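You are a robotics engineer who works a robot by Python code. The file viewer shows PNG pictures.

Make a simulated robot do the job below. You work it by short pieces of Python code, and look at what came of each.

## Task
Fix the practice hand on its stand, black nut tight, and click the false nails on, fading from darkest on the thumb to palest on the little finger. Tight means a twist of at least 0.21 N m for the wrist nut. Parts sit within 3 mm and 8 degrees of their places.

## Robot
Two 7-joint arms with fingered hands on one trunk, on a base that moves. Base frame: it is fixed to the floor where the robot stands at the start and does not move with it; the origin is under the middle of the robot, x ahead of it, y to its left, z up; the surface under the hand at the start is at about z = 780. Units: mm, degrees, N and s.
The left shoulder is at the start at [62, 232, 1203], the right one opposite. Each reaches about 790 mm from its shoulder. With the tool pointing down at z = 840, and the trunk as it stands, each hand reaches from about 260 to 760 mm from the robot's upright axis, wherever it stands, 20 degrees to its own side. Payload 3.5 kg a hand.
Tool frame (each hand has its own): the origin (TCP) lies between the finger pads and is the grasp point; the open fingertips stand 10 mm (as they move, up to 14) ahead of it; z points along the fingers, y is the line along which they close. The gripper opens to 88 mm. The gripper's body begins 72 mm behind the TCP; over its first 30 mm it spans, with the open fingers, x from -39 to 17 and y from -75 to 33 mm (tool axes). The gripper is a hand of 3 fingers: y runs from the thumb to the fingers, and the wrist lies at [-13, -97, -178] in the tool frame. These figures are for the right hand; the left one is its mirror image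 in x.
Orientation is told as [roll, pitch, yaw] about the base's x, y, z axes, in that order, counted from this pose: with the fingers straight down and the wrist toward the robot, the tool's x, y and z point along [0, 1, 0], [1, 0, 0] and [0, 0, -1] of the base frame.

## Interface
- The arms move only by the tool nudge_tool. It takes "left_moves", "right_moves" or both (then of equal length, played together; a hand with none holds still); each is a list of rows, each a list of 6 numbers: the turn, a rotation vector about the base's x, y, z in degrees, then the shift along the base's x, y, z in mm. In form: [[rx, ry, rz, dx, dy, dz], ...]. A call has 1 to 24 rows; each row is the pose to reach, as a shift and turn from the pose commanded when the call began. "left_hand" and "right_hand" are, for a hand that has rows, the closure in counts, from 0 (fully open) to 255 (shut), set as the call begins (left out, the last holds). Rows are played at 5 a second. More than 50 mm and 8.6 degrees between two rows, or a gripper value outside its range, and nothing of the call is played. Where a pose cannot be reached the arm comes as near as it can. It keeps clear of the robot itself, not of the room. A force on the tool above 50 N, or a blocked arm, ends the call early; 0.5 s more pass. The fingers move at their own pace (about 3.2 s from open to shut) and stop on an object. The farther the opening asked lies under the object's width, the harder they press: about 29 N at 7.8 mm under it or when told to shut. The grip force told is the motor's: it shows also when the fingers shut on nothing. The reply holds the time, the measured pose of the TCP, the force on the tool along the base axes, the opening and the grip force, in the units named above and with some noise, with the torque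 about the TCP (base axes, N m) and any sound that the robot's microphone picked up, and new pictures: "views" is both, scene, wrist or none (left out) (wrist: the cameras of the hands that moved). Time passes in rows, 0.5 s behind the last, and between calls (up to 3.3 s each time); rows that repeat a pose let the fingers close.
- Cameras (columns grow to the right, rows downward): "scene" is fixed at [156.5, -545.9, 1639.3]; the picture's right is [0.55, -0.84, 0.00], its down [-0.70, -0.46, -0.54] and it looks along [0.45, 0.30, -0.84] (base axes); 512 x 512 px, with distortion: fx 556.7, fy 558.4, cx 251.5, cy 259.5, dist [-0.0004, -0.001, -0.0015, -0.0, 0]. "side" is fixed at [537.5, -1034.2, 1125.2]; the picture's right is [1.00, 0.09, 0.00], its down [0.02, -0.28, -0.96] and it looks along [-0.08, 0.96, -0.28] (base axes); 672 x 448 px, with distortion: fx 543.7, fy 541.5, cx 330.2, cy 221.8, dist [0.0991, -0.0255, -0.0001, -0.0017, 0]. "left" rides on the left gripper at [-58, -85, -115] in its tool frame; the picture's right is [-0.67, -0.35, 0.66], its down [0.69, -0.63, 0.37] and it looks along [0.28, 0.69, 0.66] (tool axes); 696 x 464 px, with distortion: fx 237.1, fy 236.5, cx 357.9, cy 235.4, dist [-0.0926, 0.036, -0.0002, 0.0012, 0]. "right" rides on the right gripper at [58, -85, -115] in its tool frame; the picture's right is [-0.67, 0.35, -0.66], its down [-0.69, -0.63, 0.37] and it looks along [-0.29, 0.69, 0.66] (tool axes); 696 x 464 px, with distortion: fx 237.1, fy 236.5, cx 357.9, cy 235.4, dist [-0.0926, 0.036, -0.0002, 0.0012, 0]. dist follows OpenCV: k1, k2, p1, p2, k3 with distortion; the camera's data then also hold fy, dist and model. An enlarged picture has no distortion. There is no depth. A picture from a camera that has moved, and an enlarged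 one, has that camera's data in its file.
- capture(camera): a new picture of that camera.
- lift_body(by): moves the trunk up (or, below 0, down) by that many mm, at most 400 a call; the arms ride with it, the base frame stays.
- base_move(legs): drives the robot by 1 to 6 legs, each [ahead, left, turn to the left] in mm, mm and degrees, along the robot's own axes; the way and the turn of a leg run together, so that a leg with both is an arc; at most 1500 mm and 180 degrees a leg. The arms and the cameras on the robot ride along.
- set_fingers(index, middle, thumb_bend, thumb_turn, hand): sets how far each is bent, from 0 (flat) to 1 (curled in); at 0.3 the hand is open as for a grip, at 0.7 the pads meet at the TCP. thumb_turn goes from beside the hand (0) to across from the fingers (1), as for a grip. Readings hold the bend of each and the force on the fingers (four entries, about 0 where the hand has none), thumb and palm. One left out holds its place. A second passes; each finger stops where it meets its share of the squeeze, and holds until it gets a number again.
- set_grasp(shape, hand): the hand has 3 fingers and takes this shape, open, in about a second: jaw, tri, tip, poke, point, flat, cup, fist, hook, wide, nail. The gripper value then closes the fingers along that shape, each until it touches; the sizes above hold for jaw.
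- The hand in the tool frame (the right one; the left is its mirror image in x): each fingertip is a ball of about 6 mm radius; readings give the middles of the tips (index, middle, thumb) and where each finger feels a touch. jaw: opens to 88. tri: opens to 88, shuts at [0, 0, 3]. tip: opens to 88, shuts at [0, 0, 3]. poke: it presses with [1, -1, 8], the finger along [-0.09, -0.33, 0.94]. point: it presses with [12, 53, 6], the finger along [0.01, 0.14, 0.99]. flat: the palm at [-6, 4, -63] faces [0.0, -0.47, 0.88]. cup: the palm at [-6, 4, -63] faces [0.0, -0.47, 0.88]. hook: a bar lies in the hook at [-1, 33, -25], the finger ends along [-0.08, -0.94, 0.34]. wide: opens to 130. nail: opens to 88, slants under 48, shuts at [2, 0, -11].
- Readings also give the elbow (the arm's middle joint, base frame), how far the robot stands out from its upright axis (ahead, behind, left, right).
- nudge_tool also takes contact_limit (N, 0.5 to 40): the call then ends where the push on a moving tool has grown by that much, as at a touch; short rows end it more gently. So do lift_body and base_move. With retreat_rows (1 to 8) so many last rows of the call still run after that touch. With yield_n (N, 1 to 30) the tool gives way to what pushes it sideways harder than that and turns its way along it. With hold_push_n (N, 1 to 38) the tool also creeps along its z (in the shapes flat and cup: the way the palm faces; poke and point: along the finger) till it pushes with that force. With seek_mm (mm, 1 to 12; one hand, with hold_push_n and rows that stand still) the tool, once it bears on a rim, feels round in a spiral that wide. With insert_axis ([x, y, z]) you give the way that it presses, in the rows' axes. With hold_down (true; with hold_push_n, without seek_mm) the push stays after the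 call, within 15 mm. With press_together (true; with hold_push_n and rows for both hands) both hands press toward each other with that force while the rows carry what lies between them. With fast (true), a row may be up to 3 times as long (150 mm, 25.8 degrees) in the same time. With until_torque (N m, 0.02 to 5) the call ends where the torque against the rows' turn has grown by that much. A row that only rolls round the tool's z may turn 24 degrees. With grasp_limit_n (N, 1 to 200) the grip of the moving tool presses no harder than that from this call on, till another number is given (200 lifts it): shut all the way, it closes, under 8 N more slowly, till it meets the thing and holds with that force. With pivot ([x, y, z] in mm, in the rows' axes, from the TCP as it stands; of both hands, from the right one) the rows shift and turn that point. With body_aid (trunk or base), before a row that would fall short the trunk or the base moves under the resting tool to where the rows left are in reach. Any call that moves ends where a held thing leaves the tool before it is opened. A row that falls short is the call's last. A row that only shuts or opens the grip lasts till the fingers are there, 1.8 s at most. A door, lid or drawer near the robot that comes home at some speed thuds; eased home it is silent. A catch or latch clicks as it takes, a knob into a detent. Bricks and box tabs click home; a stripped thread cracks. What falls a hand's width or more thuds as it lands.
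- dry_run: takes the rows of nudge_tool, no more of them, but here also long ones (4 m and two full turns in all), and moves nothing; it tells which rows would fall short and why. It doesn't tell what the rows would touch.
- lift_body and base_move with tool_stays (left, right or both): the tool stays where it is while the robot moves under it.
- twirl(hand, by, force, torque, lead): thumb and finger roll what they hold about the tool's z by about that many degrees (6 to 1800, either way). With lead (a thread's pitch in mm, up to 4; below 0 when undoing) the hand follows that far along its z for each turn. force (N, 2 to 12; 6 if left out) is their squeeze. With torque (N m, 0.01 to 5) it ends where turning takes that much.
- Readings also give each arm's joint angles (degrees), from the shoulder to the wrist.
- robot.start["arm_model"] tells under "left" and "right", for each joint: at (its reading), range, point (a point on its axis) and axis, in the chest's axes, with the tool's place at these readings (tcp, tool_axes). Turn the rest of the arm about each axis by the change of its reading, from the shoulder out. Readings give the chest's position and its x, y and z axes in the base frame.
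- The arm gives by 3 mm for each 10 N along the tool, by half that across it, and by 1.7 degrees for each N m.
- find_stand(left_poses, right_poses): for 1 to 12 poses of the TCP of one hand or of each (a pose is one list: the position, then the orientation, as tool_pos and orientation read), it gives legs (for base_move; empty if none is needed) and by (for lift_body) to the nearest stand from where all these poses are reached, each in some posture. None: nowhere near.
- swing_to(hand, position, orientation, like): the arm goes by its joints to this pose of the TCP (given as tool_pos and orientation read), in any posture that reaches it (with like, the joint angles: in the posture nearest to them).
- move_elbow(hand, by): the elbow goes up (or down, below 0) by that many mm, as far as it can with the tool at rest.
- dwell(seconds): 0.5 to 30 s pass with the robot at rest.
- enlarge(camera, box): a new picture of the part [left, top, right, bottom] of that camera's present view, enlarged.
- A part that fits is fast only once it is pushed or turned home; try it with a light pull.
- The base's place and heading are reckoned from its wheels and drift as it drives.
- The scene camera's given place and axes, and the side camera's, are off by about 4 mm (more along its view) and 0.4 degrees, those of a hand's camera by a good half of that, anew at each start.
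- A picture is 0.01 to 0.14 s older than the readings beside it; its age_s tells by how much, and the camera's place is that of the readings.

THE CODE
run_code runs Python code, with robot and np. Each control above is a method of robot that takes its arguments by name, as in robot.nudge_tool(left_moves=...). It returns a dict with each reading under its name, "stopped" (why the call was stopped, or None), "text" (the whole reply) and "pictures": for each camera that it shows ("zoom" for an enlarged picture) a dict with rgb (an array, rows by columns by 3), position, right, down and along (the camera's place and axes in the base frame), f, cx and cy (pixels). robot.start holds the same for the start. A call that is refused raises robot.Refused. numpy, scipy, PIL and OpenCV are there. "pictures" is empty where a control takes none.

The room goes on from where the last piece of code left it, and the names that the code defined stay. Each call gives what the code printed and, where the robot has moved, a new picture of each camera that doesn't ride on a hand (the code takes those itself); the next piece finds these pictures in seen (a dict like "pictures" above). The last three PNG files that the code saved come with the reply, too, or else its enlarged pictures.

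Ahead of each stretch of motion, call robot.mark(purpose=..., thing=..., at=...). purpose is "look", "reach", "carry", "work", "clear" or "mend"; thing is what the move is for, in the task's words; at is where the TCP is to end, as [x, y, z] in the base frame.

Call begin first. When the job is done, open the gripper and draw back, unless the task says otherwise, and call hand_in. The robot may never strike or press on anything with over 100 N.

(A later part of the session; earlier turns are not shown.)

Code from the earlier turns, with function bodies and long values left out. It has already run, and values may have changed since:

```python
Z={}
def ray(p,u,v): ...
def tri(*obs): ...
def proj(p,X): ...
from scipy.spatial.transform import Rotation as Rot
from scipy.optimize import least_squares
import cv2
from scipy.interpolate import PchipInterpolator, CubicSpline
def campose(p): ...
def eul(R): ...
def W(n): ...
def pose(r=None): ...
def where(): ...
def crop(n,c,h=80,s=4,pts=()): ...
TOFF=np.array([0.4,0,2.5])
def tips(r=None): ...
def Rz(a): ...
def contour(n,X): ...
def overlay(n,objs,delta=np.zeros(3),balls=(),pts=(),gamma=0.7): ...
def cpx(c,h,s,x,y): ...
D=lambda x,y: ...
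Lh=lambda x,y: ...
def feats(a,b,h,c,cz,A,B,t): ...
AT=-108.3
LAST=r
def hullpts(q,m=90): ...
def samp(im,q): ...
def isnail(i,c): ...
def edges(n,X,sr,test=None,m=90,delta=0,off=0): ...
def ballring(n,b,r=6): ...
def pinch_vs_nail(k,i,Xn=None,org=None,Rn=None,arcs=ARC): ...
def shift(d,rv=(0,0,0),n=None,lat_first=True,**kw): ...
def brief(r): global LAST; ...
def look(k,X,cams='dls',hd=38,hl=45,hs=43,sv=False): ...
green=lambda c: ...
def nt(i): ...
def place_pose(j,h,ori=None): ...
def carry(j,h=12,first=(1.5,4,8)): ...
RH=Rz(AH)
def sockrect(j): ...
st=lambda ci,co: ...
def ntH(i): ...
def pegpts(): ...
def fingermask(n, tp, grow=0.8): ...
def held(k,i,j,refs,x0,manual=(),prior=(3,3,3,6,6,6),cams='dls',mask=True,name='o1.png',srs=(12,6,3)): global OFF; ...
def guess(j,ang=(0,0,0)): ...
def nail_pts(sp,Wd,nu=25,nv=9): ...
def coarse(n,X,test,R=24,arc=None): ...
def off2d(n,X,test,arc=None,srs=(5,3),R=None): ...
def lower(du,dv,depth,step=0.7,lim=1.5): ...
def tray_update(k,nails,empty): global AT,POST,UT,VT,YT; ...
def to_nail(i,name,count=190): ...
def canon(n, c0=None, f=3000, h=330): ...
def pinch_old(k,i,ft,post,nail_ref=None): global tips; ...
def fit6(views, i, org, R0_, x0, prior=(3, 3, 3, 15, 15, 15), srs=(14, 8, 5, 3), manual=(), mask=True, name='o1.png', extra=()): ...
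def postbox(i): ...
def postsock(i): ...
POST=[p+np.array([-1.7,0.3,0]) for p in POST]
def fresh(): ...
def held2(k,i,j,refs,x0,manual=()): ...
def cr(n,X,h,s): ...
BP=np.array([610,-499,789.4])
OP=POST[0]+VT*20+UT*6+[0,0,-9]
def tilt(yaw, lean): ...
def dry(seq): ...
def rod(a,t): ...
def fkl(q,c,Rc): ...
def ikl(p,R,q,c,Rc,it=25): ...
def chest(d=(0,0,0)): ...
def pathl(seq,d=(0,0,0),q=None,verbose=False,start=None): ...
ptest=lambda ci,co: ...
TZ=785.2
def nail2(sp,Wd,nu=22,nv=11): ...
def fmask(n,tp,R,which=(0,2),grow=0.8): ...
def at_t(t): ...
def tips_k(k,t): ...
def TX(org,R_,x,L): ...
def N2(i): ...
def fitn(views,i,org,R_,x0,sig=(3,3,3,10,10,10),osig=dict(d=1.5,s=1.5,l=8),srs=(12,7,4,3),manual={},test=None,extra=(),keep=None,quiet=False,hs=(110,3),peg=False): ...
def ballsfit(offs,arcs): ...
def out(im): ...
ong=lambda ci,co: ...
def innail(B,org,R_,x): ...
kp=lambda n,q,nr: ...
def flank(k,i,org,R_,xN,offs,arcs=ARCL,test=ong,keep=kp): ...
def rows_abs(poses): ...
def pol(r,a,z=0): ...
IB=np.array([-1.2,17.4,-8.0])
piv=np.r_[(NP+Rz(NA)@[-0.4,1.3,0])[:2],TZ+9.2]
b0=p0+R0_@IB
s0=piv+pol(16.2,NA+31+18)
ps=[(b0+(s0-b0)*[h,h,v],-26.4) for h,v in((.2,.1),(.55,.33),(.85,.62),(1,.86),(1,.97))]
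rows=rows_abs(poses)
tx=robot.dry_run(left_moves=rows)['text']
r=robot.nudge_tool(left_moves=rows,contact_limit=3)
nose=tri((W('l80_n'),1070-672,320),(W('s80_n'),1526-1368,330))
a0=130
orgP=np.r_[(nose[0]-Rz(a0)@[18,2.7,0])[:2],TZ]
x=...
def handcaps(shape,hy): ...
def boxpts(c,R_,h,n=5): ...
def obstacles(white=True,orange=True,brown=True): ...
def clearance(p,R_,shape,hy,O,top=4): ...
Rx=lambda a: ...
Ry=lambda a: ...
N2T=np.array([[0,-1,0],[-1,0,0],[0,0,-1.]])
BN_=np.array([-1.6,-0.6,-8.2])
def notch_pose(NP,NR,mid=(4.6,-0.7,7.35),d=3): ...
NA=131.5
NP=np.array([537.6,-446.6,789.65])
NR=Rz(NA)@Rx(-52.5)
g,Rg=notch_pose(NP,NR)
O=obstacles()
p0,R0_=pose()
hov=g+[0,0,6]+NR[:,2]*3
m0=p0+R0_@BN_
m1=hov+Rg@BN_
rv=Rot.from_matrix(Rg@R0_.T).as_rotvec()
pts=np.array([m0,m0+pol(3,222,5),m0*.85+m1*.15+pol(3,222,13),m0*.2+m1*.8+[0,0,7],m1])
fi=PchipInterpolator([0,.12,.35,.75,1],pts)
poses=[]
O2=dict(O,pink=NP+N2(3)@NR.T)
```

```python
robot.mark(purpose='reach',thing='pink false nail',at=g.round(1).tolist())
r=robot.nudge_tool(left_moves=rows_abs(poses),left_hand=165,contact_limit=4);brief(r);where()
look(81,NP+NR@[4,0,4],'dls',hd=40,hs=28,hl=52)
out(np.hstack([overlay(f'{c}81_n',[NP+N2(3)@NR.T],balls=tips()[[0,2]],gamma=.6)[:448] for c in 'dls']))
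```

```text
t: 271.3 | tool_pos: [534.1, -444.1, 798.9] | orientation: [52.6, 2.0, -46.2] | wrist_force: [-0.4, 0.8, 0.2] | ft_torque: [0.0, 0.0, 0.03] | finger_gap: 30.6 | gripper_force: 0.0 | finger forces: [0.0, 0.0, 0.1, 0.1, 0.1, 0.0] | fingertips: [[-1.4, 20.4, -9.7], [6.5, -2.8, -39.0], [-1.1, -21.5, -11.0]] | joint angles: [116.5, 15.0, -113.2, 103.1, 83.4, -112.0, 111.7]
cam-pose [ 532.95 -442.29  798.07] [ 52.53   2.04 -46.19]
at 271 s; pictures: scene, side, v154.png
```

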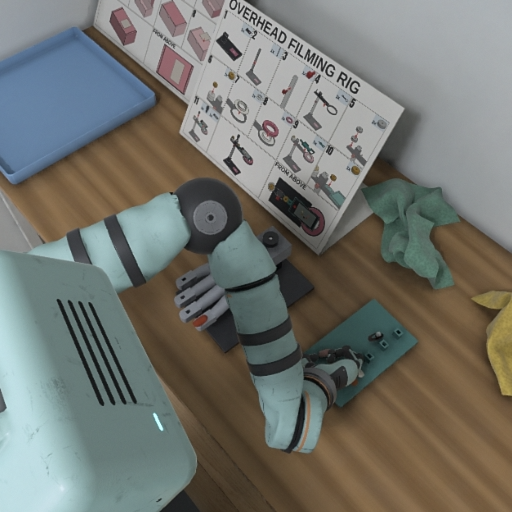

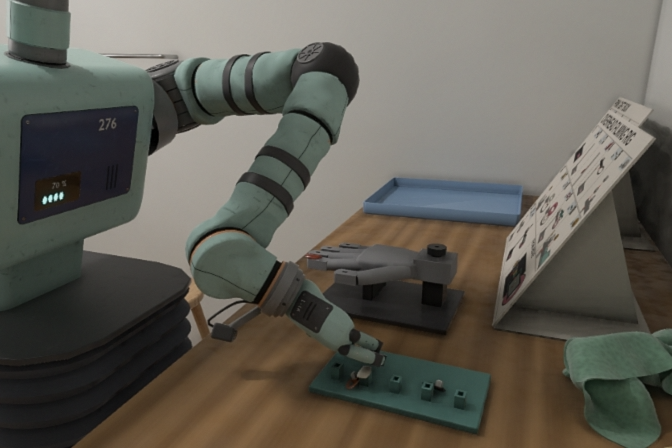

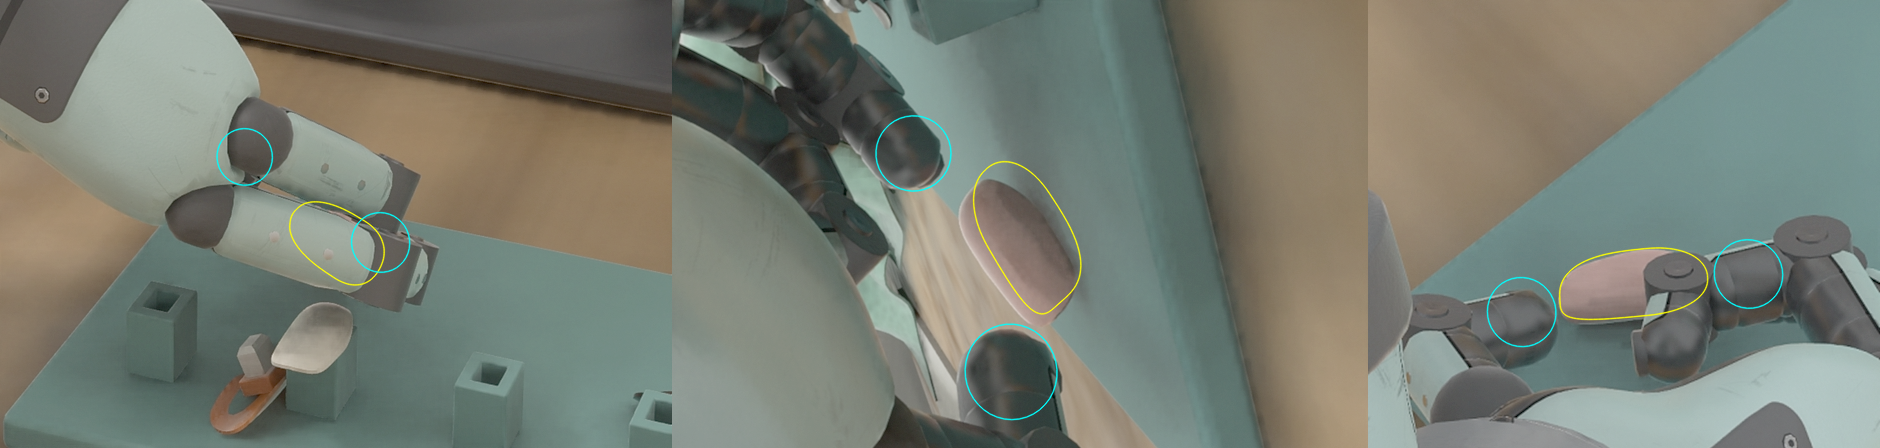

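```python
def fmask(n,tp,R,which=(0,2),grow=0.8):
    m=np.zeros(Z[n]['rgb'].shape[:2],np.uint8);nl=LAST['left_shape']=='nail';hy=np.linalg.norm(tp[0]-tp[2])/2
    sl=np.radians(70 if nl else 42-(hy-11)*1.3)
    for j,sg,L in((0,1,12.5),(2,-1,19)):
        if j not in which: continue
        s2=.6 if(nl and j==0) else .05 if nl else .3
        kn=tp[j]+R@np.array([0,sg*np.sin(sl),-np.cos(sl)])*L;up_=kn+R@np.array([0,sg*np.sin(s2),-np.cos(s2)])*20
        for A,ra,Bb,rb in((tp[j],6,kn,6.5),(kn,8.5,kn,8.5),(kn,6.5,up_,8)):
            cv2.fillConvexPoly(m,cv2.convexHull(proj(W(n),np.r_[ballring(n,A,ra+grow),ballring(n,Bb,rb+grow)]).astype(np.int32)),1)
    return m
pk=lambda c:(c[...,0]>0.95*c[...,1])&(c[...,1]<1.25*c[...,2])
pinkt=lambda ci,co:pk(ci)&~pk(co)
orgP=np.r_[NP[:2],TZ];a0=NA
x,tip,of=fitn({'l81_n':[-10,12],'s81_n':[1,2]},3,orgP,Rz(a0),[0,0,4.45,-52.5,0,0],sig=(4,4,.1,1,1,20),osig=dict(d=1,s=.5,l=12),srs=(12,8,5,3),test=pinkt,keep=lambda n,q,nr:(q[:,0]<275) if n[0]=='s' else np.ones(len(q),bool))
NP=TX(orgP,Rz(a0),x,[0,0,0])[0];NA=a0+x[5];print(NP,NA)
ARCN={('l',0):(-20,150),('l',2):(-170,-50),('s',0):(60,200),('s',2):(-70,80)}
B=ballsfit(of,ARCN);print(innail(B,orgP,Rz(a0),x),B[:,2]-TZ)
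out(np.hstack([cr('l81_n',tips()[[0,2]].mean(0),160,3),cr('s81_n',tips()[[0,2]].mean(0),160,3)]))
```

```text
nail [  0.34  -0.06   4.45 -51.96   3.32   0.83] peg tip [ 0.19 -4.78  0.76] {'l81_n': (58, [-10.9, 16.4]), 's81_n': (61, [1.0, 2.0])}
[ 537.42 -446.31  789.65] 132.32829110979117
l81_n 0 [-5.1 -0.1] 31 0.4 | s81_n 0 [-2.1  9.4] 17 0.4 | [1.0, 1.0]
l81_n 2 [-4.5  5.3] 29 0.2 | s81_n 2 [ 3.1 -7.2] 22 0.8 | [0.5, 0.5]
[[-15.46  -2.1   11.55]
 [ 24.83  -6.8   13.23]] [14.1 16.5]
at 271 s; pictures: v155.png, v156.png, v157.png
```

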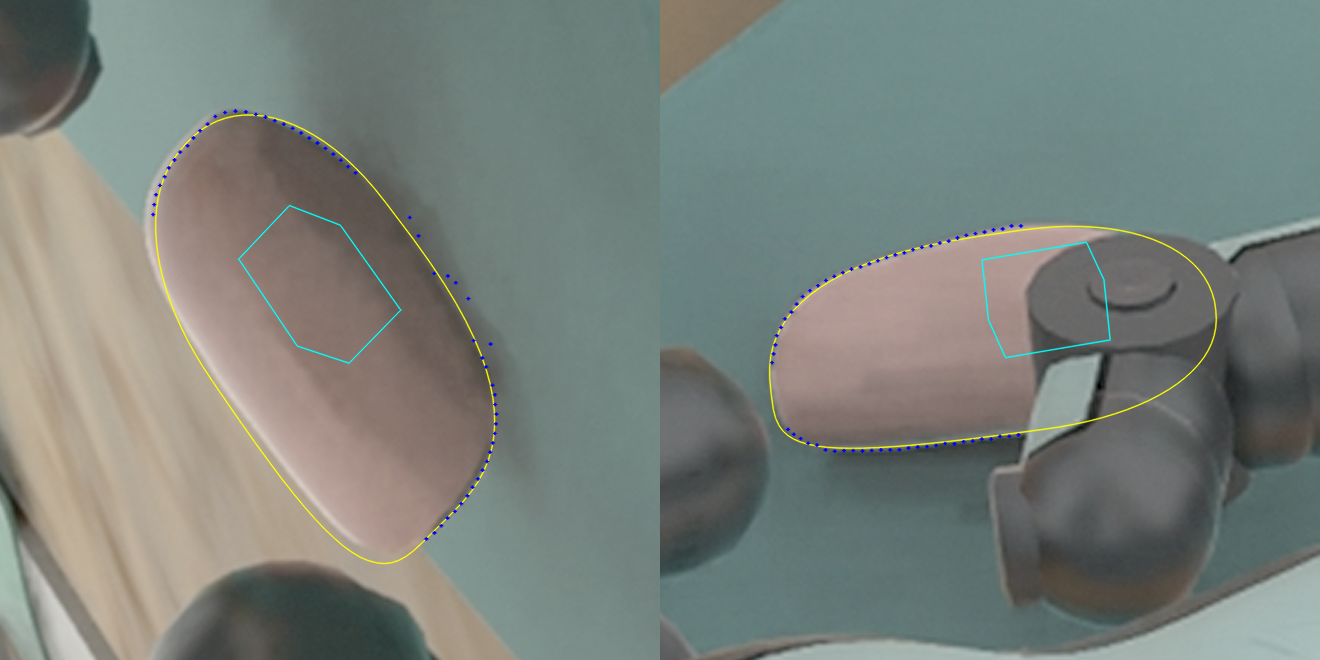

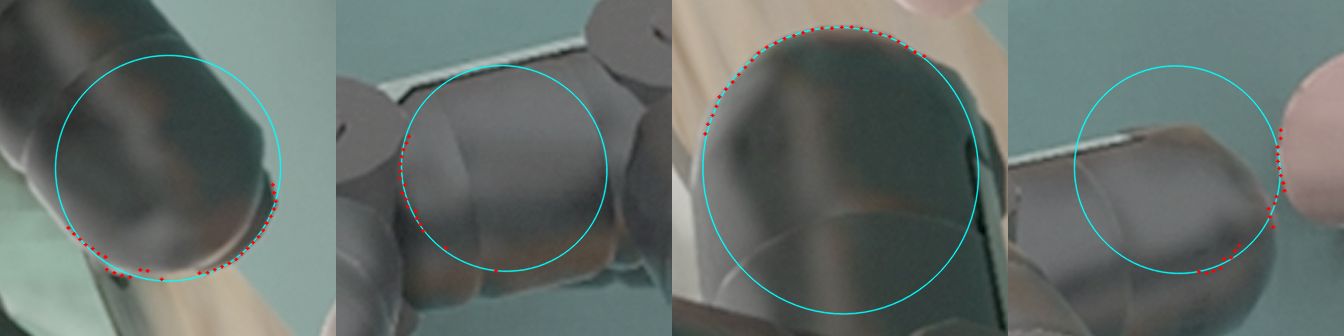

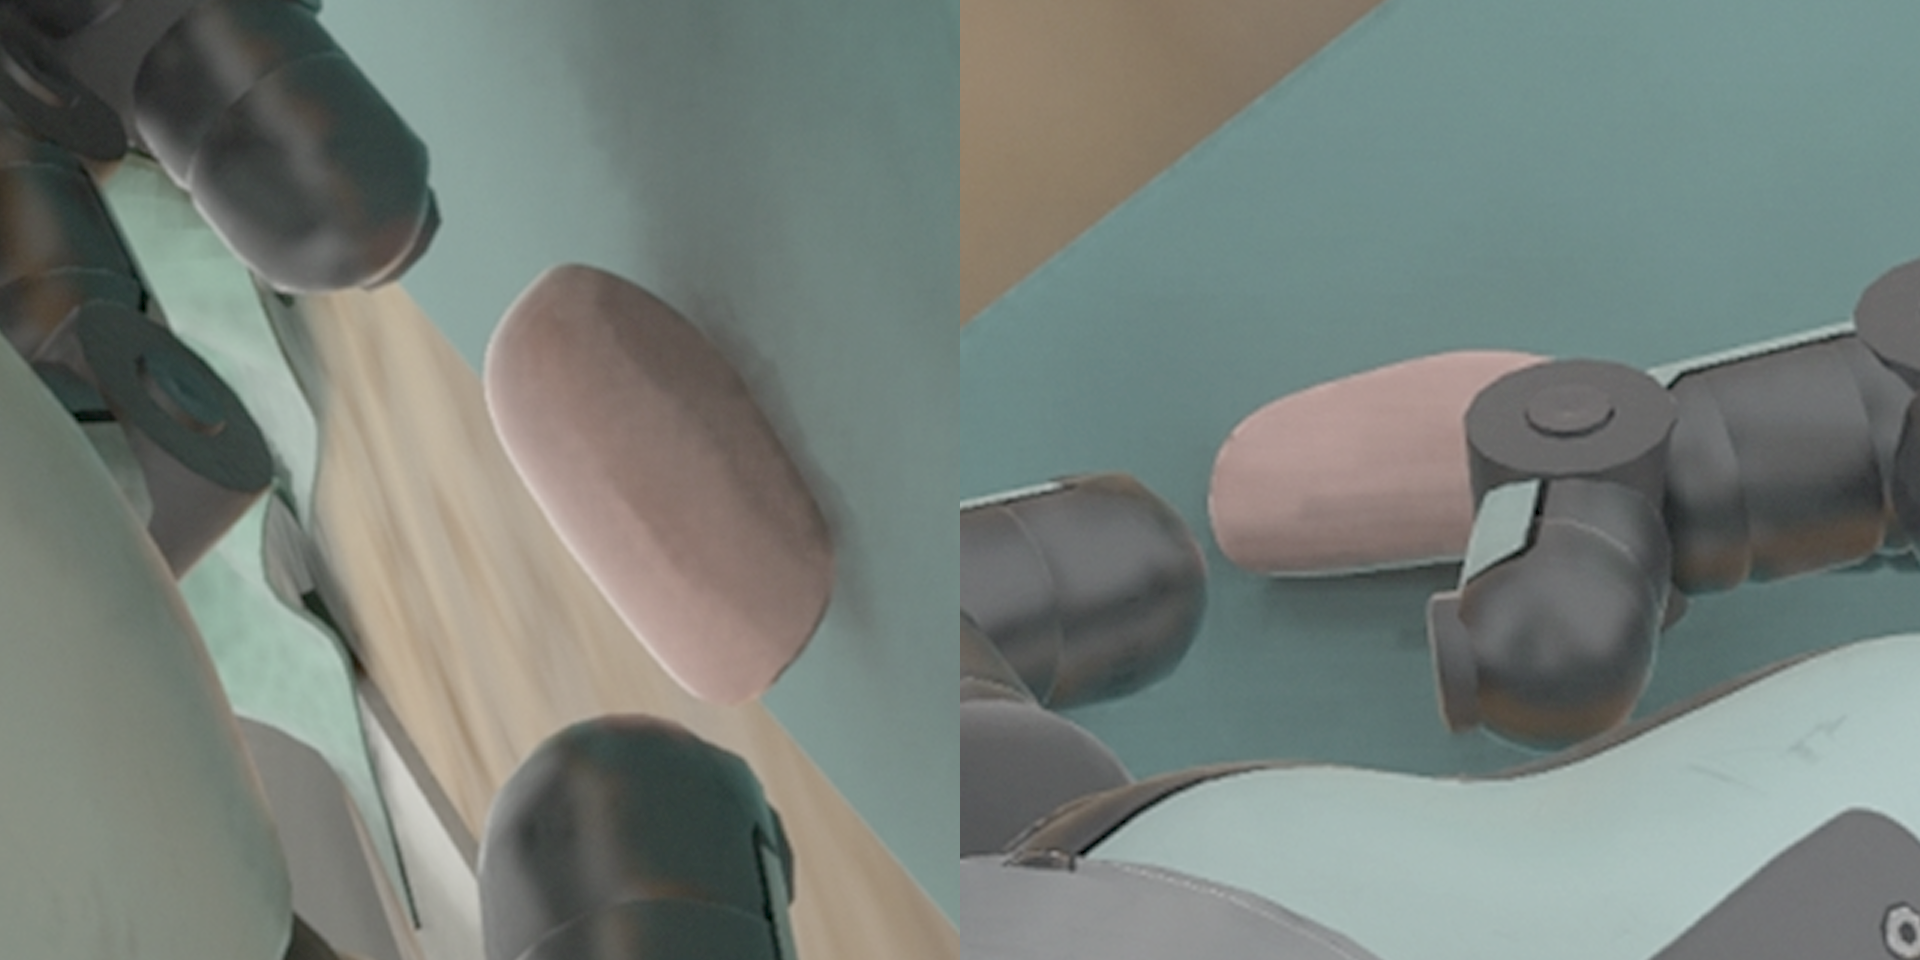

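```python
def ballman(P0,views,offs,r_=6.1):
    rays=[ray(W(n),*(np.array(q)-offs[n])) for n,qs in views.items() for q in qs]
    f=lambda X:np.r_[[np.linalg.norm(np.cross(X-o,d/np.linalg.norm(d)))-r_ for o,d in rays],0.02*(X-P0)]
    s=least_squares(f,P0);return s.x,np.abs(s.fun).max().round(2)
tm=tips()[[0,2]].mean(0);cl=proj(W('l81_n'),tm)[0].round();cs_=proj(W('s81_n'),tm)[0].round()
Lp=lambda ps:[cpx(cl,160,3,*p) for p in ps];Sp=lambda ps:[cpx(cs_,160,3,p[0]-960,p[1]) for p in ps]
IV={'l81_n':Lp([(205,225),(240,270),(275,288),(320,293),(365,284),(395,262),(418,225),(430,170)]),'s81_n':Sp([(1700,370),(1715,595),(1680,585)])}
TV={'l81_n':Lp([(480,850),(497,790),(545,738),(610,715),(665,716),(745,765)]),'s81_n':Sp([(1130,476),(1170,497),(1200,545),(1208,590),(1195,635),(1160,675),(1130,688)])}
x,tip,of=fitn({'l81_n':[-11.5,15],'s81_n':[1,2]},3,orgP,Rz(a0),[.3,0,4.45,-52.5,0,1],sig=(4,4,.1,.5,.3,20),osig=dict(d=1,s=.5,l=12),srs=(5,4,3),test=lambda ci,co:np.ones(ci.shape[:-1],bool),keep=lambda n,q,nr:(q[:,0]<275) if n[0]=='s' else (nr@[.85,-.53]<.9))
NP=TX(orgP,Rz(a0),x,[0,0,0])[0];NA=a0+x[5];print(NP,NA)
B=[ballman(tips()[j],V,of) for j,V in((0,IV),(2,TV))];print([b[1] for b in B]);B=np.array([b[0] for b in B])
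print(innail(B,orgP,Rz(a0),x),B[:,2]-TZ);p,R=pose();print('tool frame',(B-p)@R,'readings',innail(tips()[[0,2]],orgP,Rz(a0),x))
```

```text
nail [  0.49   0.38   4.45 -52.41   0.16  -0.85] peg tip [ 0.41 -4.37  0.79] {'l81_n': (65, [-11.8, 18.0]), 's81_n': (61, [1.0, 2.0])}
[ 536.99 -446.48  789.65] 130.65410190158826
[np.float64(3.2), np.float64(0.39)]
[[-14.14  -2.29  14.67]
 [ 26.54  -3.55  16.1 ]] [15.25 17.01]
tool frame [[ -4.25  19.25 -10.58]
 [ -2.86 -21.43  -9.28]] readings [[-15.05  -5.54  11.23]
 [ 26.67  -5.71  15.33]]
at 271 s; pictures: v158.png
```

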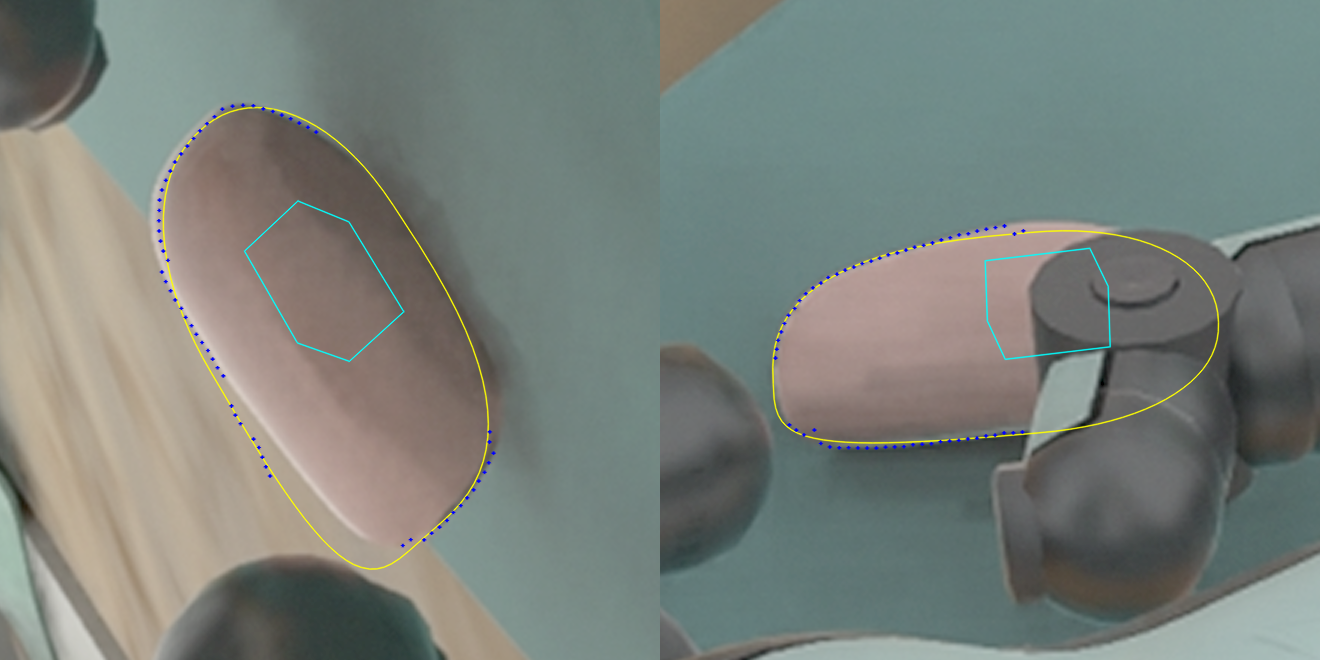

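```python
def hulldist(P2,q):
    h=cv2.convexHull(P2.astype(np.float32),returnPoints=False).ravel();H=P2[h];e=np.roll(H,-1,0)-H;n_=np.c_[e[:,1],-e[:,0]];n_/=np.linalg.norm(n_,axis=1)[:,None]+1e-12
    if ((H-H.mean(0))*n_).sum()<0:n_=-n_
    k=np.linalg.norm(e,axis=1)>1e-3;return ((np.asarray(q)[:,None]-H[k][None])*n_[k][None]).sum(-1).max(1)
def fitpts(pts,views,i,org,R_,x0,sig=(3,3,3,10,10,10),osig=dict(d=1.,s=.7,l=10),corners={},floor=None,extra=(),hs=(110,3),quiet=False):
    ns=list(views);X0=np.r_[x0,np.concatenate([views[n] for n in ns])].astype(float);SG=np.r_[sig,np.concatenate([[osig[n[0]]]*2 for n in ns])];L=N2(i);cs={n:W(n) for n in ns}
    def f(X):
        r=[]
        for iv,n in enumerate(ns):
            off=X[6+2*iv:][:2]
            if n in pts and len(pts[n]): r.append(hulldist(proj(cs[n],TX(org,R_,X[:6],L))+off,pts[n])*min(1,4/np.sqrt(len(pts[n]))))
            for P_,uv in corners.get(n,[]): r.append(1.5*(proj(cs[n],TX(org,R_,X[:6],P_))[0]+off-uv))
        if floor is not None: r.append([(TX(org,R_,X[:6],pegpts())[:,2].min()-floor)/0.1])
        return np.concatenate(r+[(X-X0)/SG])
    s=least_squares(f,X0,loss='soft_l1',f_scale=1.0,x_scale=SG,diff_step=None);X=s.x;x=X[:6];offs={n:X[6+2*iv:][:2] for iv,n in enumerate(ns)}
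    tip=((TX(org,R_,x,[0,0,-6])-org)@R_)[0];print('nail',x,'peg tip',tip,'cost %.1f'%s.cost,{n:offs[n].round(1).tolist() for n in ns})
    if not quiet:
        ims=[];h_,s_=hs
        for n in ns:
            cc=(proj(cs[n],TX(org,R_,x,[4,0,0]))[0]+offs[n]).round();im=crop(n,cc,h_,s_);tr=lambda q:((np.asarray(q)-cc+h_)*s_*16).astype(np.int32)
            for P_,col in[(TX(org,R_,x,L),(255,255,0)),(TX(org,R_,x,pegpts()),(0,255,255))]+[(e,(0,255,0)) for e in extra]:
                cv2.polylines(im,[cv2.convexHull(tr(proj(cs[n],P_)+offs[n]))],True,col,1,cv2.LINE_AA,4)
            for q in list(pts.get(n,[]))+[c_[1] for c_ in corners.get(n,[])]: cv2.circle(im,tuple(int(v) for v in tr(q)),24,(0,0,255),-1,cv2.LINE_AA,4)
            ims.append(im)
        out(np.hstack(ims))
    return x,tip,offs
qs,_=edges('s81_n',TX(orgP,Rz(a0),[.3,0,4.45,-52,3,1],N2(3)),8,pinkt,off=np.array([1,2]),m=120);qs=qs[qs[:,0]<275]
qs=np.r_[qs,Sp([(1490,351),(1530,354)])]
ql=Lp([(565,264),(530,285),(500,325),(485,375),(495,435),(530,495),(590,575),(650,650),(695,695),(730,707),(765,690),(805,640),(830,590),(620,275),(680,315)])
x,tip,of=fitpts({'l81_n':ql,'s81_n':qs},{'l81_n':[-11,15],'s81_n':[1,2]},3,orgP,Rz(a0),[.3,0,4.6,-52.5,5,1],floor=TZ-.1)
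NP=TX(orgP,Rz(a0),x,[0,0,0])[0];NR=Rz(a0)@Rot.from_euler('xyz',x[3:],degrees=True).as_matrix()
Pw=NP+N2(3)@NR.T;print('lowest shell point',N2(3)[Pw[:,2].argmin()],Pw[:,2].min()-TZ)
IV['s81_n']=Sp([(1700,369),(1715,595)])
B=[ballman(tips()[j],V,of) for j,V in((0,IV),(2,TV))];print([b[1] for b in B]);B=np.array([b[0] for b in B])
print((B-NP)@NR,B[:,2]-TZ);print('tool frame',(B-p)@R,'readings',(tips()[[0,2]]-NP)@NR)
```

```text
nail [  0.11   0.01   5.   -48.86   5.87   1.18] peg tip [-0.2  -4.52  1.07] cost 8.1 {'l81_n': [-8.8, 14.7], 's81_n': [0.9, 2.1]}
lowest shell point [8.49 6.54 0.57] -0.3927950658566033
[np.float64(2.69), np.float64(0.34)]
[[-14.81  -0.14  13.94]
 [ 26.1   -4.86  17.72]] [15.73 17.57]
tool frame [[ -3.44  19.69 -10.35]
 [ -2.51 -21.65  -9.72]] readings [[-15.44  -2.72  10.88]
 [ 25.9   -6.72  16.6 ]]
at 271 s; pictures: v159.png
```

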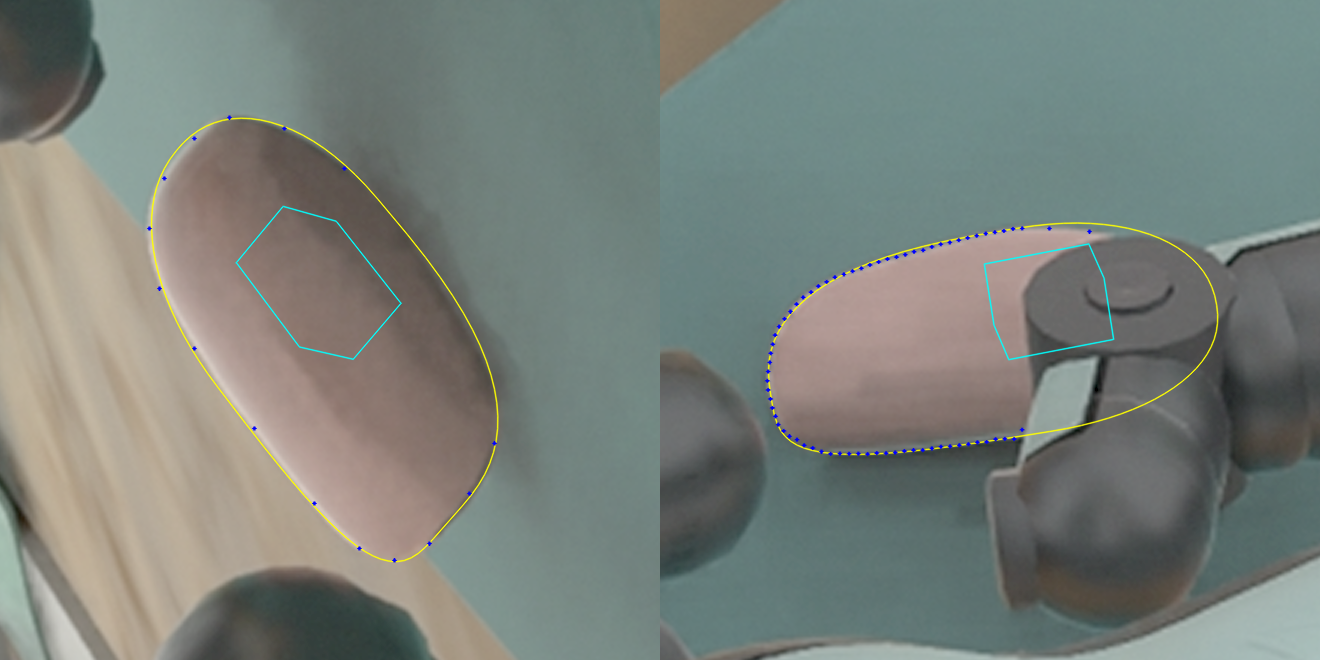

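```python
Bi,e=tri((W('l81_n'),*(np.array(Lp([(315,182)])[0])-of['l81_n'])),(W('s81_n'),*(np.array(Sp([(1648,495)])[0])-of['s81_n'])));print(e,(Bi-NP)@NR,(Bi-p)@R)
o_,d_=ray(W('l81_n'),*(np.array(Lp([(315,182)])[0])-of['l81_n']));t_=(((B[1]-p)@R)[0]-0.3-((o_-p)@R)[0])/(d_@R)[0];Bi2=o_+t_*d_;print((Bi2-NP)@NR,(Bi2-p)@R)
# tool-frame places of the two balls from the three-view pictures taken earlier in this shape
p79,R79=campose(Z['l79_n']);_L=LAST;LAST=at_t(264.5);tp79=p79+(np.array(LAST['left_fingertips'])+TOFF)@R79.T;LAST=_L
of79={'d79_n':np.array([-2.1,.8]),'l79_n':np.array([-5.2,-2.7]),'s79_n':np.array([1.2,1.5])}
for j,arcs in((0,dict(d=(140,260),l=(80,170),s=(30,220))),(2,dict(d=(-60,50),l=(-175,-40),s=(-10,90)))):
    obs=[]
    for n in of79:
        ob,q,e=off2d(n,ballring(n,tp79[j]),None,arcs[n[0]],srs=(11,5,3));obs.append((W(n),*(proj(W(n),tp79[j])[0]+ob-of79[n])));print(n,ob.round(1),e,end=' ')
    X_,e=tri(*obs);print('\n',j,(X_-p79)@R79,(tp79[j]-p79)@R79,e)
```

```text
[3.7, 3.7] [-9.26 -0.24 16.31] [ -3.73  13.94 -12.15]
[-16.6   -0.69  12.36] [-2.81 21.58 -8.92]
d79_n [-10.1   1.3] 0.4912075465178791 l79_n [-0.2  5.6] 0.4577473489255741 s79_n [-9.6  3.7] 0.4344132601784101 
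 0 [-0.68 16.8  -7.49] [-1.2 18.3 -8.2] [0.1, 0.3, 0.3]
d79_n [-0.3 -6.5] 0.26421641807557594 l79_n [-9.7 -0.6] 0.12204488311693162 s79_n [-3.4 -1.2] 0.4060293032899811 
 2 [ -0.51 -19.68  -8.55] [ -1.1 -19.4  -7.9] [0.3, 0.2, 0.3]
at 271 s; pictures: none, as the robot has not moved
```

```python
def frame(bi,bt,xh):
    y=bi-bt;y/=np.linalg.norm(y);x_=xh-(xh@y)*y;x_/=np.linalg.norm(x_);return np.c_[x_,y,np.cross(x_,y)]
def move_balls(Bn,Bd,xd=None,n=None,back=np.zeros(3),rot=True,**kw):
    p,R=pose();dR=frame(Bd[0],Bd[1],R[:,0] if xd is None else xd)@frame(Bn[0],Bn[1],R[:,0]).T if rot else np.eye(3)
    rv=Rot.from_matrix(dR).as_rotvec();m0=Bn.mean(0);d=Bd.mean(0)+back-m0;L=np.linalg.norm(d)
    n=n or max(1 if L<2 else 2 if L<5 else 4,int(np.degrees(np.linalg.norm(rv))/5)+1);rows=[]
    for t in np.arange(1,n+1)/n:
        e=.4*t+.6*(3*t*t-2*t**3);a_=min(1,e*1.4);rows.append(np.r_[np.degrees(rv)*a_,m0+d*e+Rot.from_rotvec(rv*a_).as_matrix()@(p-m0)-p].round(3).tolist())
    print('turn',np.degrees(rv),'shift',d);r=robot.nudge_tool(left_moves=rows,**kw);brief(r);return r
Bn=np.array([Bi2,B[1]]);GN=np.array([[-16.8,-0.1,6.2],[26.0,-1.7,8.5]]);Bd=NP+GN@NR.T;xP=x.copy()
xd=-(NR@Rx(1.5))[:,1]
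Rd=frame(Bd[0],Bd[1],xd)@frame(Bn[0],Bn[1],R[:,0]).T@R;print(clearance(Bd.mean(0)-Rd@BN_,Rd,'nail',21.5,O,6))
r=move_balls(Bn,Bd,xd,back=np.array([0,0,2.]),contact_limit=3);p,R=where()
look(82,NP+NR@[4,0,4],'dls',hd=40,hs=28,hl=52)
tm=NP+NR@[4,0,5]
out(np.hstack([cr('l82_n',tm,160,3),cr('s82_n',tm,160,3)]));out(overlay('d82_n',[]))
```

```text
[(2.7, 'tj', 'tray level'), (3.0, 't0', 'tray level'), (3.4, 't1', 'tray level'), (5.4, 'i0', 'tray level'), (6.3, 'ij', 'tray level'), (7.9, 'ij2', 'white')]
turn [-7.46  0.19 -0.78] shift [ 3.9   2.5  -4.42]
t: 272.6 | tool_pos: [537.1, -443.1, 793.2] | orientation: [47.4, -3.8, -46.7] | wrist_force: [-0.7, 0.0, 0.0] | ft_torque: [-0.02, 0.03, 0.02] | finger_gap: 30.6 | gripper_force: 0.0 | finger forces: [0.0, 0.0, 0.1, 0.0, 0.0, 0.1] | fingertips: [[-1.4, 20.4, -9.7], [6.5, -2.8, -39.0], [-1.1, -21.5, -11.0]] | joint angles: [115.0, 18.0, -113.6, 106.4, 76.2, -110.0, 117.6]
cam-pose [ 537.97 -442.47  791.62] [ 47.5   -3.7  -46.78]
at 273 s; pictures: scene, side, v160.png, v161.png
```

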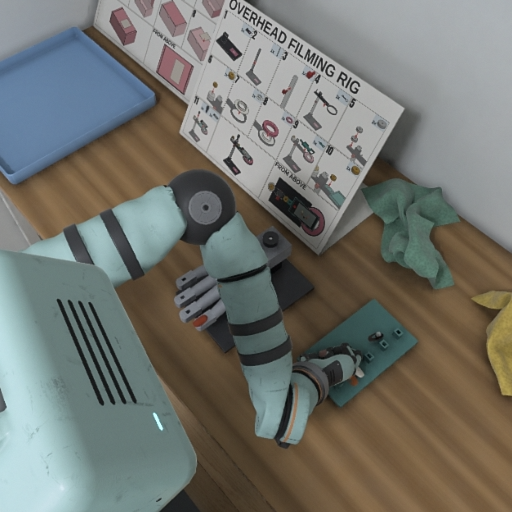

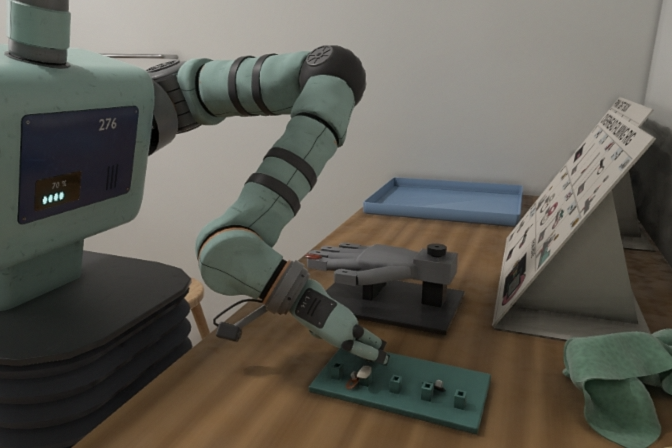

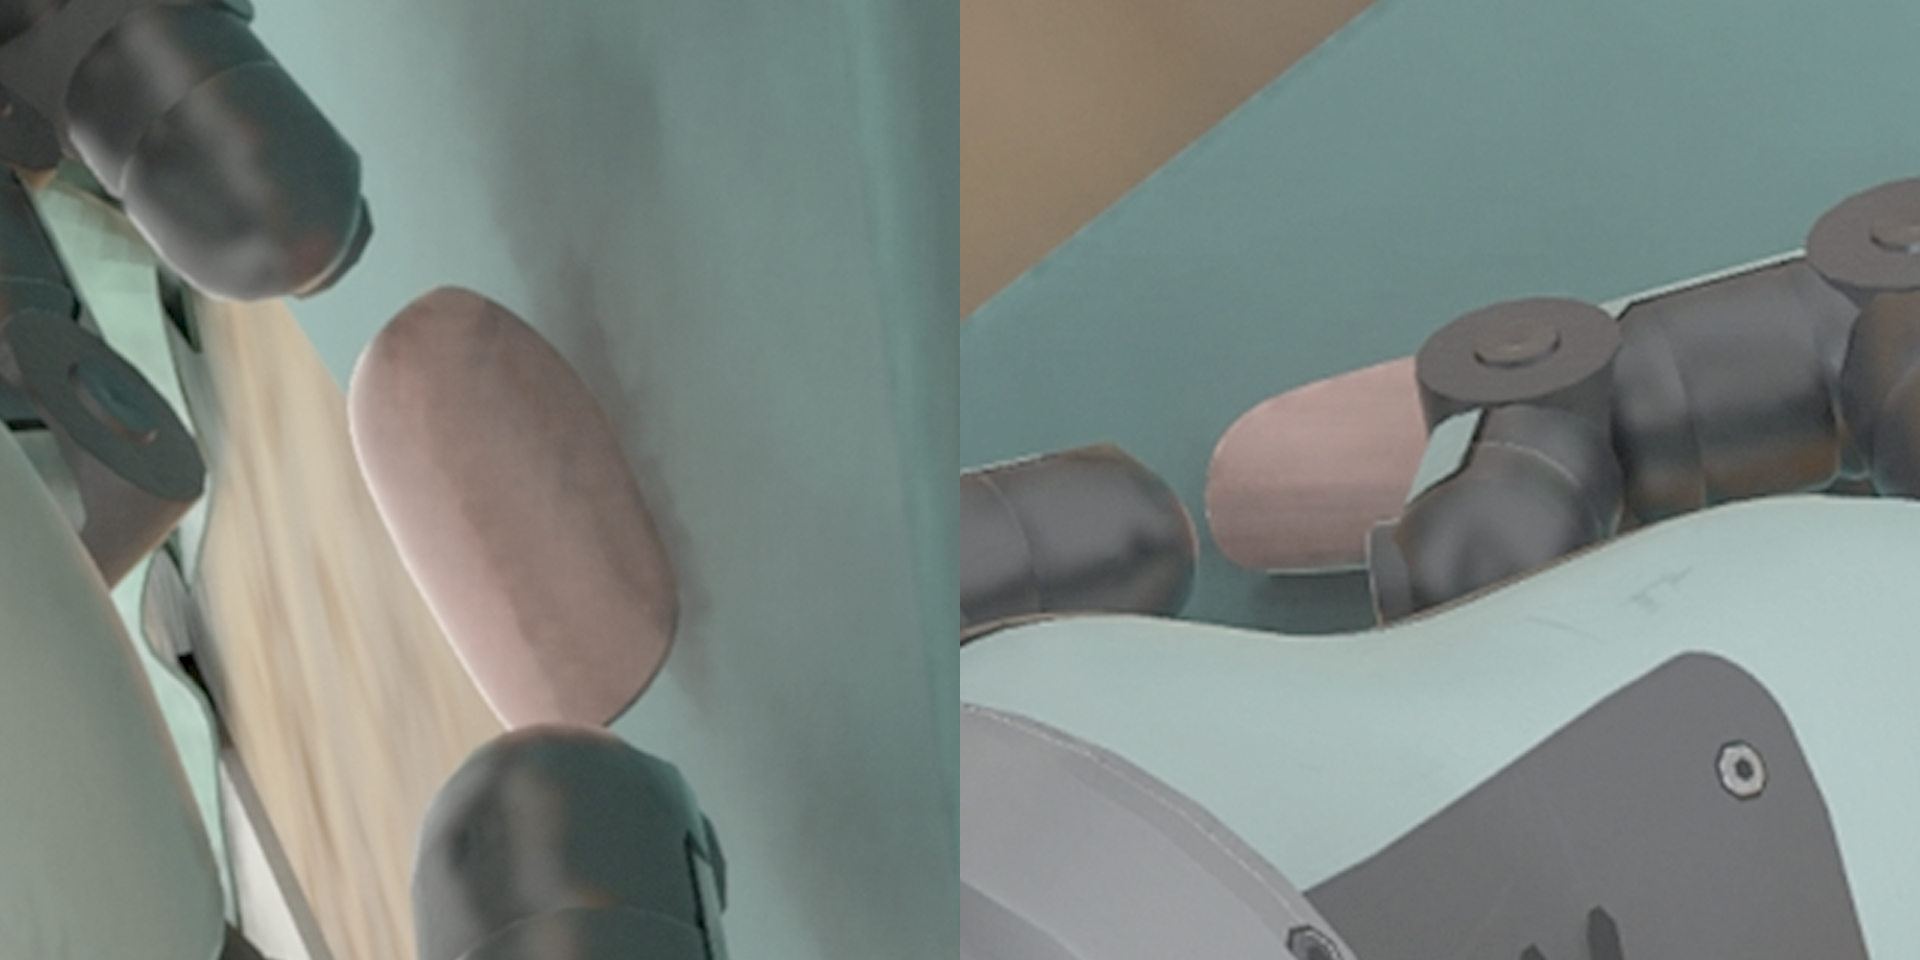

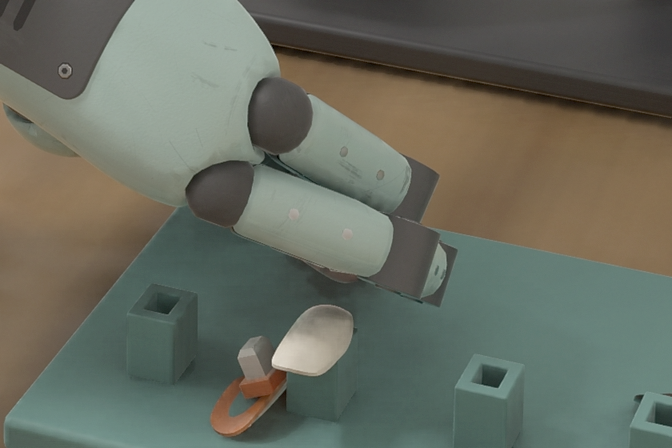

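```python
def meas_notch(k,i,tm,ql,ic,tl,ts,so,dx=-0.2):
    nl,ns=f'l{k}_n',f's{k}_n';cl=proj(W(nl),tm)[0].round();cs_=proj(W(ns),tm)[0].round()
    Lp=lambda ps:np.array([cpx(cl,160,3,*p) for p in ps]);Sp=lambda ps:np.array([cpx(cs_,160,3,p[0]-960,p[1]) for p in ps])
    P2=proj(W(nl),NP+N2(i)@NR.T);s=least_squares(lambda o:hulldist(P2+o,Lp(ql)),[0.1,0.1]);ol=s.x;print('left offset',ol,np.abs(s.fun).max())
    p,R=campose(Z[nl]);bt,e=ballman(tips()[2],{nl:Lp(tl),ns:Sp(ts)},{nl:ol,ns:so})
    o_,d_=ray(W(nl),*(Lp([ic])[0]-ol));bi=o_+d_*(((bt-o_)@R)[0]+dx)/(d_@R)[0];B=np.array([bi,bt])
    print('res',e,'nail frame',(B-NP)@NR,'heights',B[:,2]-TZ,'dist',np.linalg.norm(bi-bt),'tool',(B-p)@R);return B
so=of['s81_n']
Bn=meas_notch(82,3,tm,[(450,286),(415,302),(375,335),(352,380),(349,420),(362,470),(400,550),(450,635),(500,712),(620,717),(660,668),(678,615),(495,300),(550,345)],(247,191),
 [(412,880),(428,800),(478,748),(545,724),(600,726),(680,776)],[(1115,445),(1165,480),(1192,520),(1198,560),(1187,600)],so)
print('to go',(Bd-Bn)@NR,Bd-Bn)
```

```text
left offset [-5.85  3.59] 2.1866361906991854
res 0.44 nail frame [[-17.35  -1.27   7.85]
 [ 25.38  -2.44   9.83]] heights [12.86 10.66] dist 42.793204710965234 tool [[ -1.81  19.61  -9.65]
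 [ -1.61 -23.18 -10.27]]
to go [[ 0.55  1.17 -1.65]
 [ 0.62  0.74 -1.33]] [[ 0.12  0.57 -2.01]
 [ 0.06  0.69 -1.48]]
at 273 s; pictures: none, as the robot has not moved
```

```python
r=move_balls(Bn,Bd,rot=False,n=2,contact_limit=3);p,R=where()
look(83,tm,'dls',hd=40,hs=28,hl=52)
out(np.hstack([cr('l83_n',tm,160,3),cr('s83_n',tm,160,3)]))
```

```text
turn [0. 0. 0.] shift [ 0.09  0.63 -1.75]
t: 273.5 | tool_pos: [536.9, -440.8, 791.4] | orientation: [47.4, -3.8, -46.7] | wrist_force: [-0.7, -0.2, 0.5] | ft_torque: [-0.04, 0.03, -0.03] | finger_gap: 30.6 | gripper_force: 0.0 | finger forces: [0.0, 0.1, 0.0, 0.0, 0.0, 0.0] | fingertips: [[-1.4, 20.4, -9.7], [6.5, -2.8, -39.0], [-1.1, -21.5, -11.0]] | joint angles: [114.7, 18.1, -113.8, 106.5, 75.9, -110.1, 117.8]
cam-pose [ 537.37 -440.6   791.3 ] [ 47.53  -3.64 -46.81]
at 274 s; pictures: scene, side, v162.png
```

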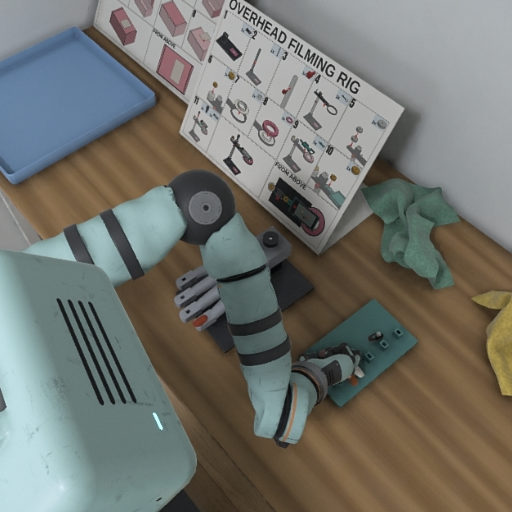

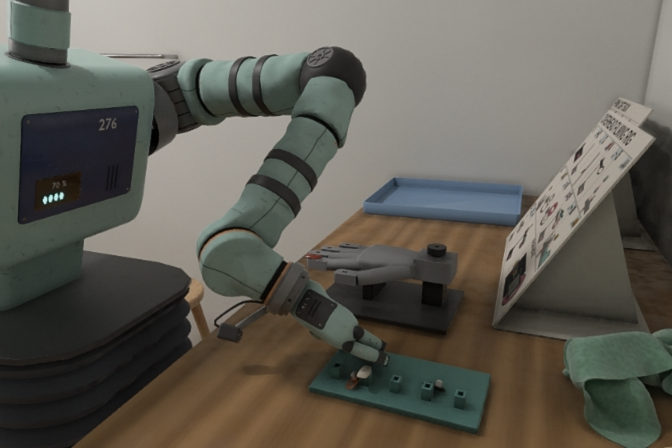

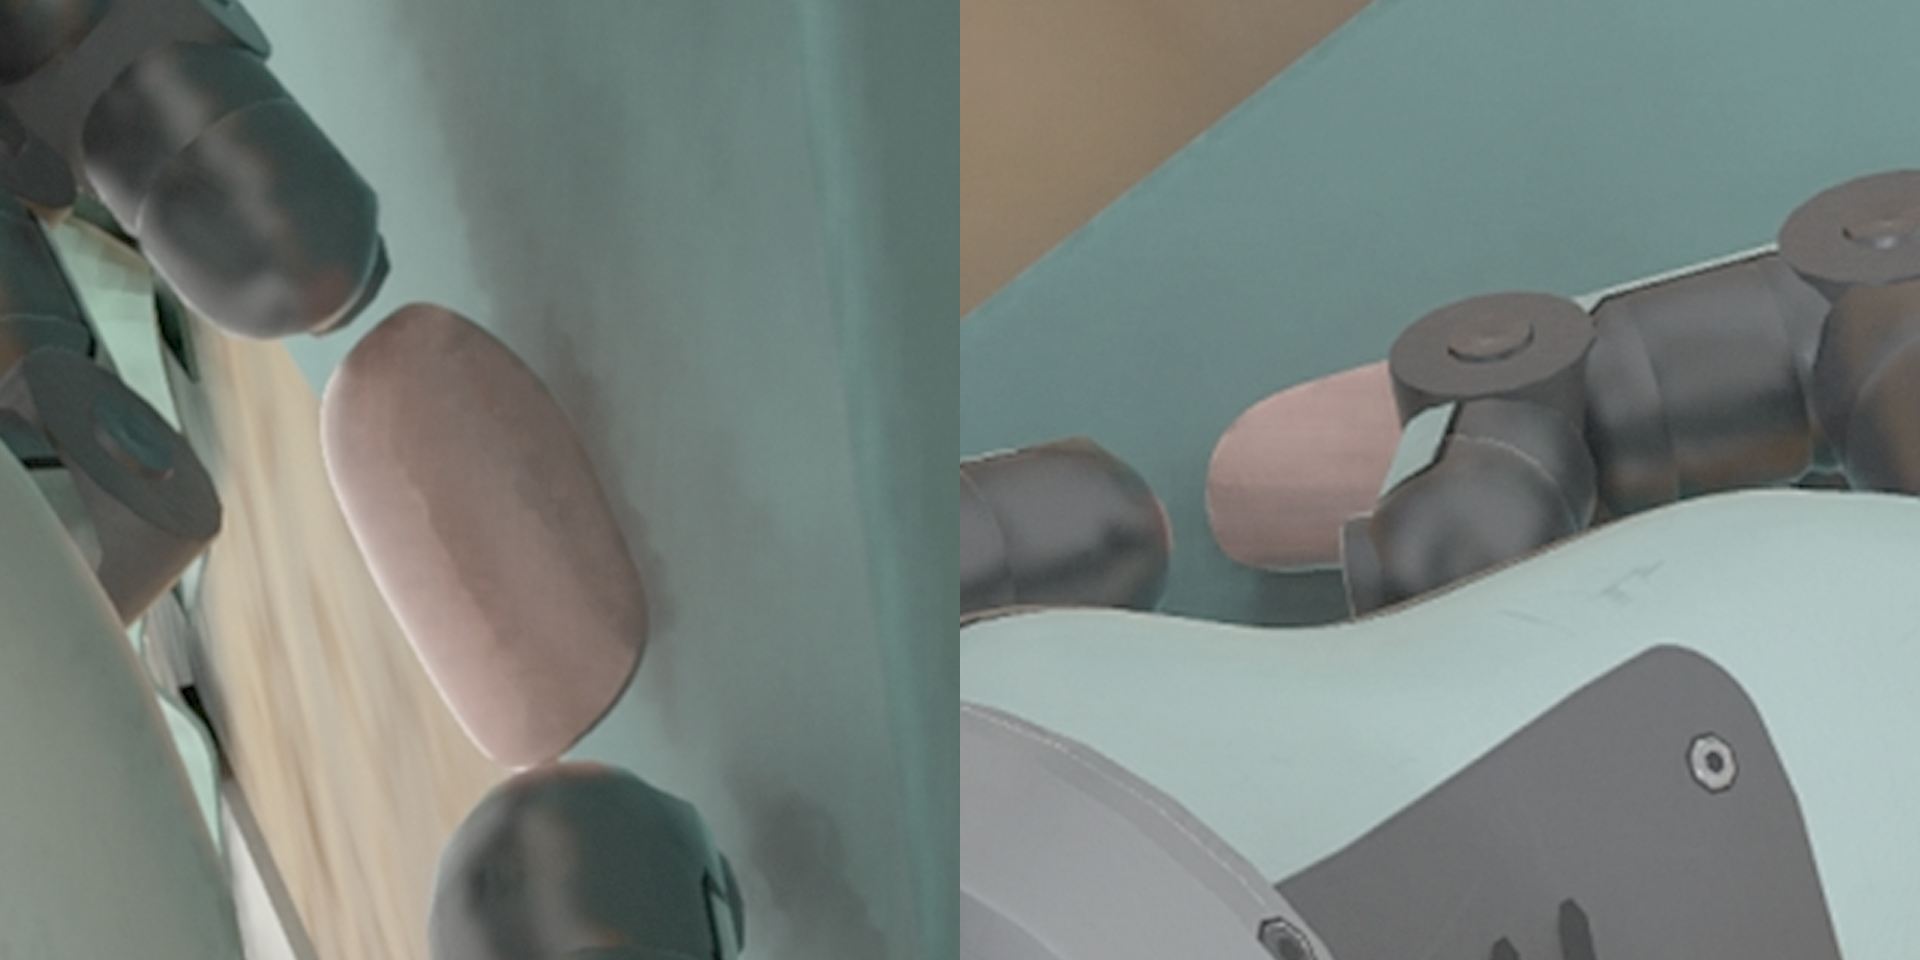

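```python
sh=lambda ps,d:[(a+d[0],b+d[1]) for a,b in ps]
Bn=meas_notch(83,3,tm,[(422,302),(388,318),(348,352),(325,397),(321,438),(335,490),(372,570),(422,655),(480,745),(515,767),(590,735),(632,682),(648,630),(467,316),(522,362)],(264,229),
 sh([(412,880),(428,800),(478,748),(545,724),(600,726),(680,776)],(17,38)),sh([(1115,445),(1165,480),(1192,520),(1198,560),(1187,600)],(-27,-6)),so)
print('to go',(Bd-Bn)@NR,Bd-Bn)
```

```text
left offset [-15.15   8.27] 1.7834158336284183
res 0.46 nail frame [[-16.58  -0.75   5.2 ]
 [ 26.8   -1.99   7.87]] heights [10.65  8.9 ] dist 43.47924629958336 tool [[ -2.68  20.73  -7.73]
 [ -2.48 -22.73  -9.01]]
to go [[-0.22  0.65  1.  ]
 [-0.8   0.29  0.63]] [[-0.73 -0.95  0.2 ]
 [ 0.03 -1.02  0.27]]
at 274 s; pictures: none, as the robot has not moved
```

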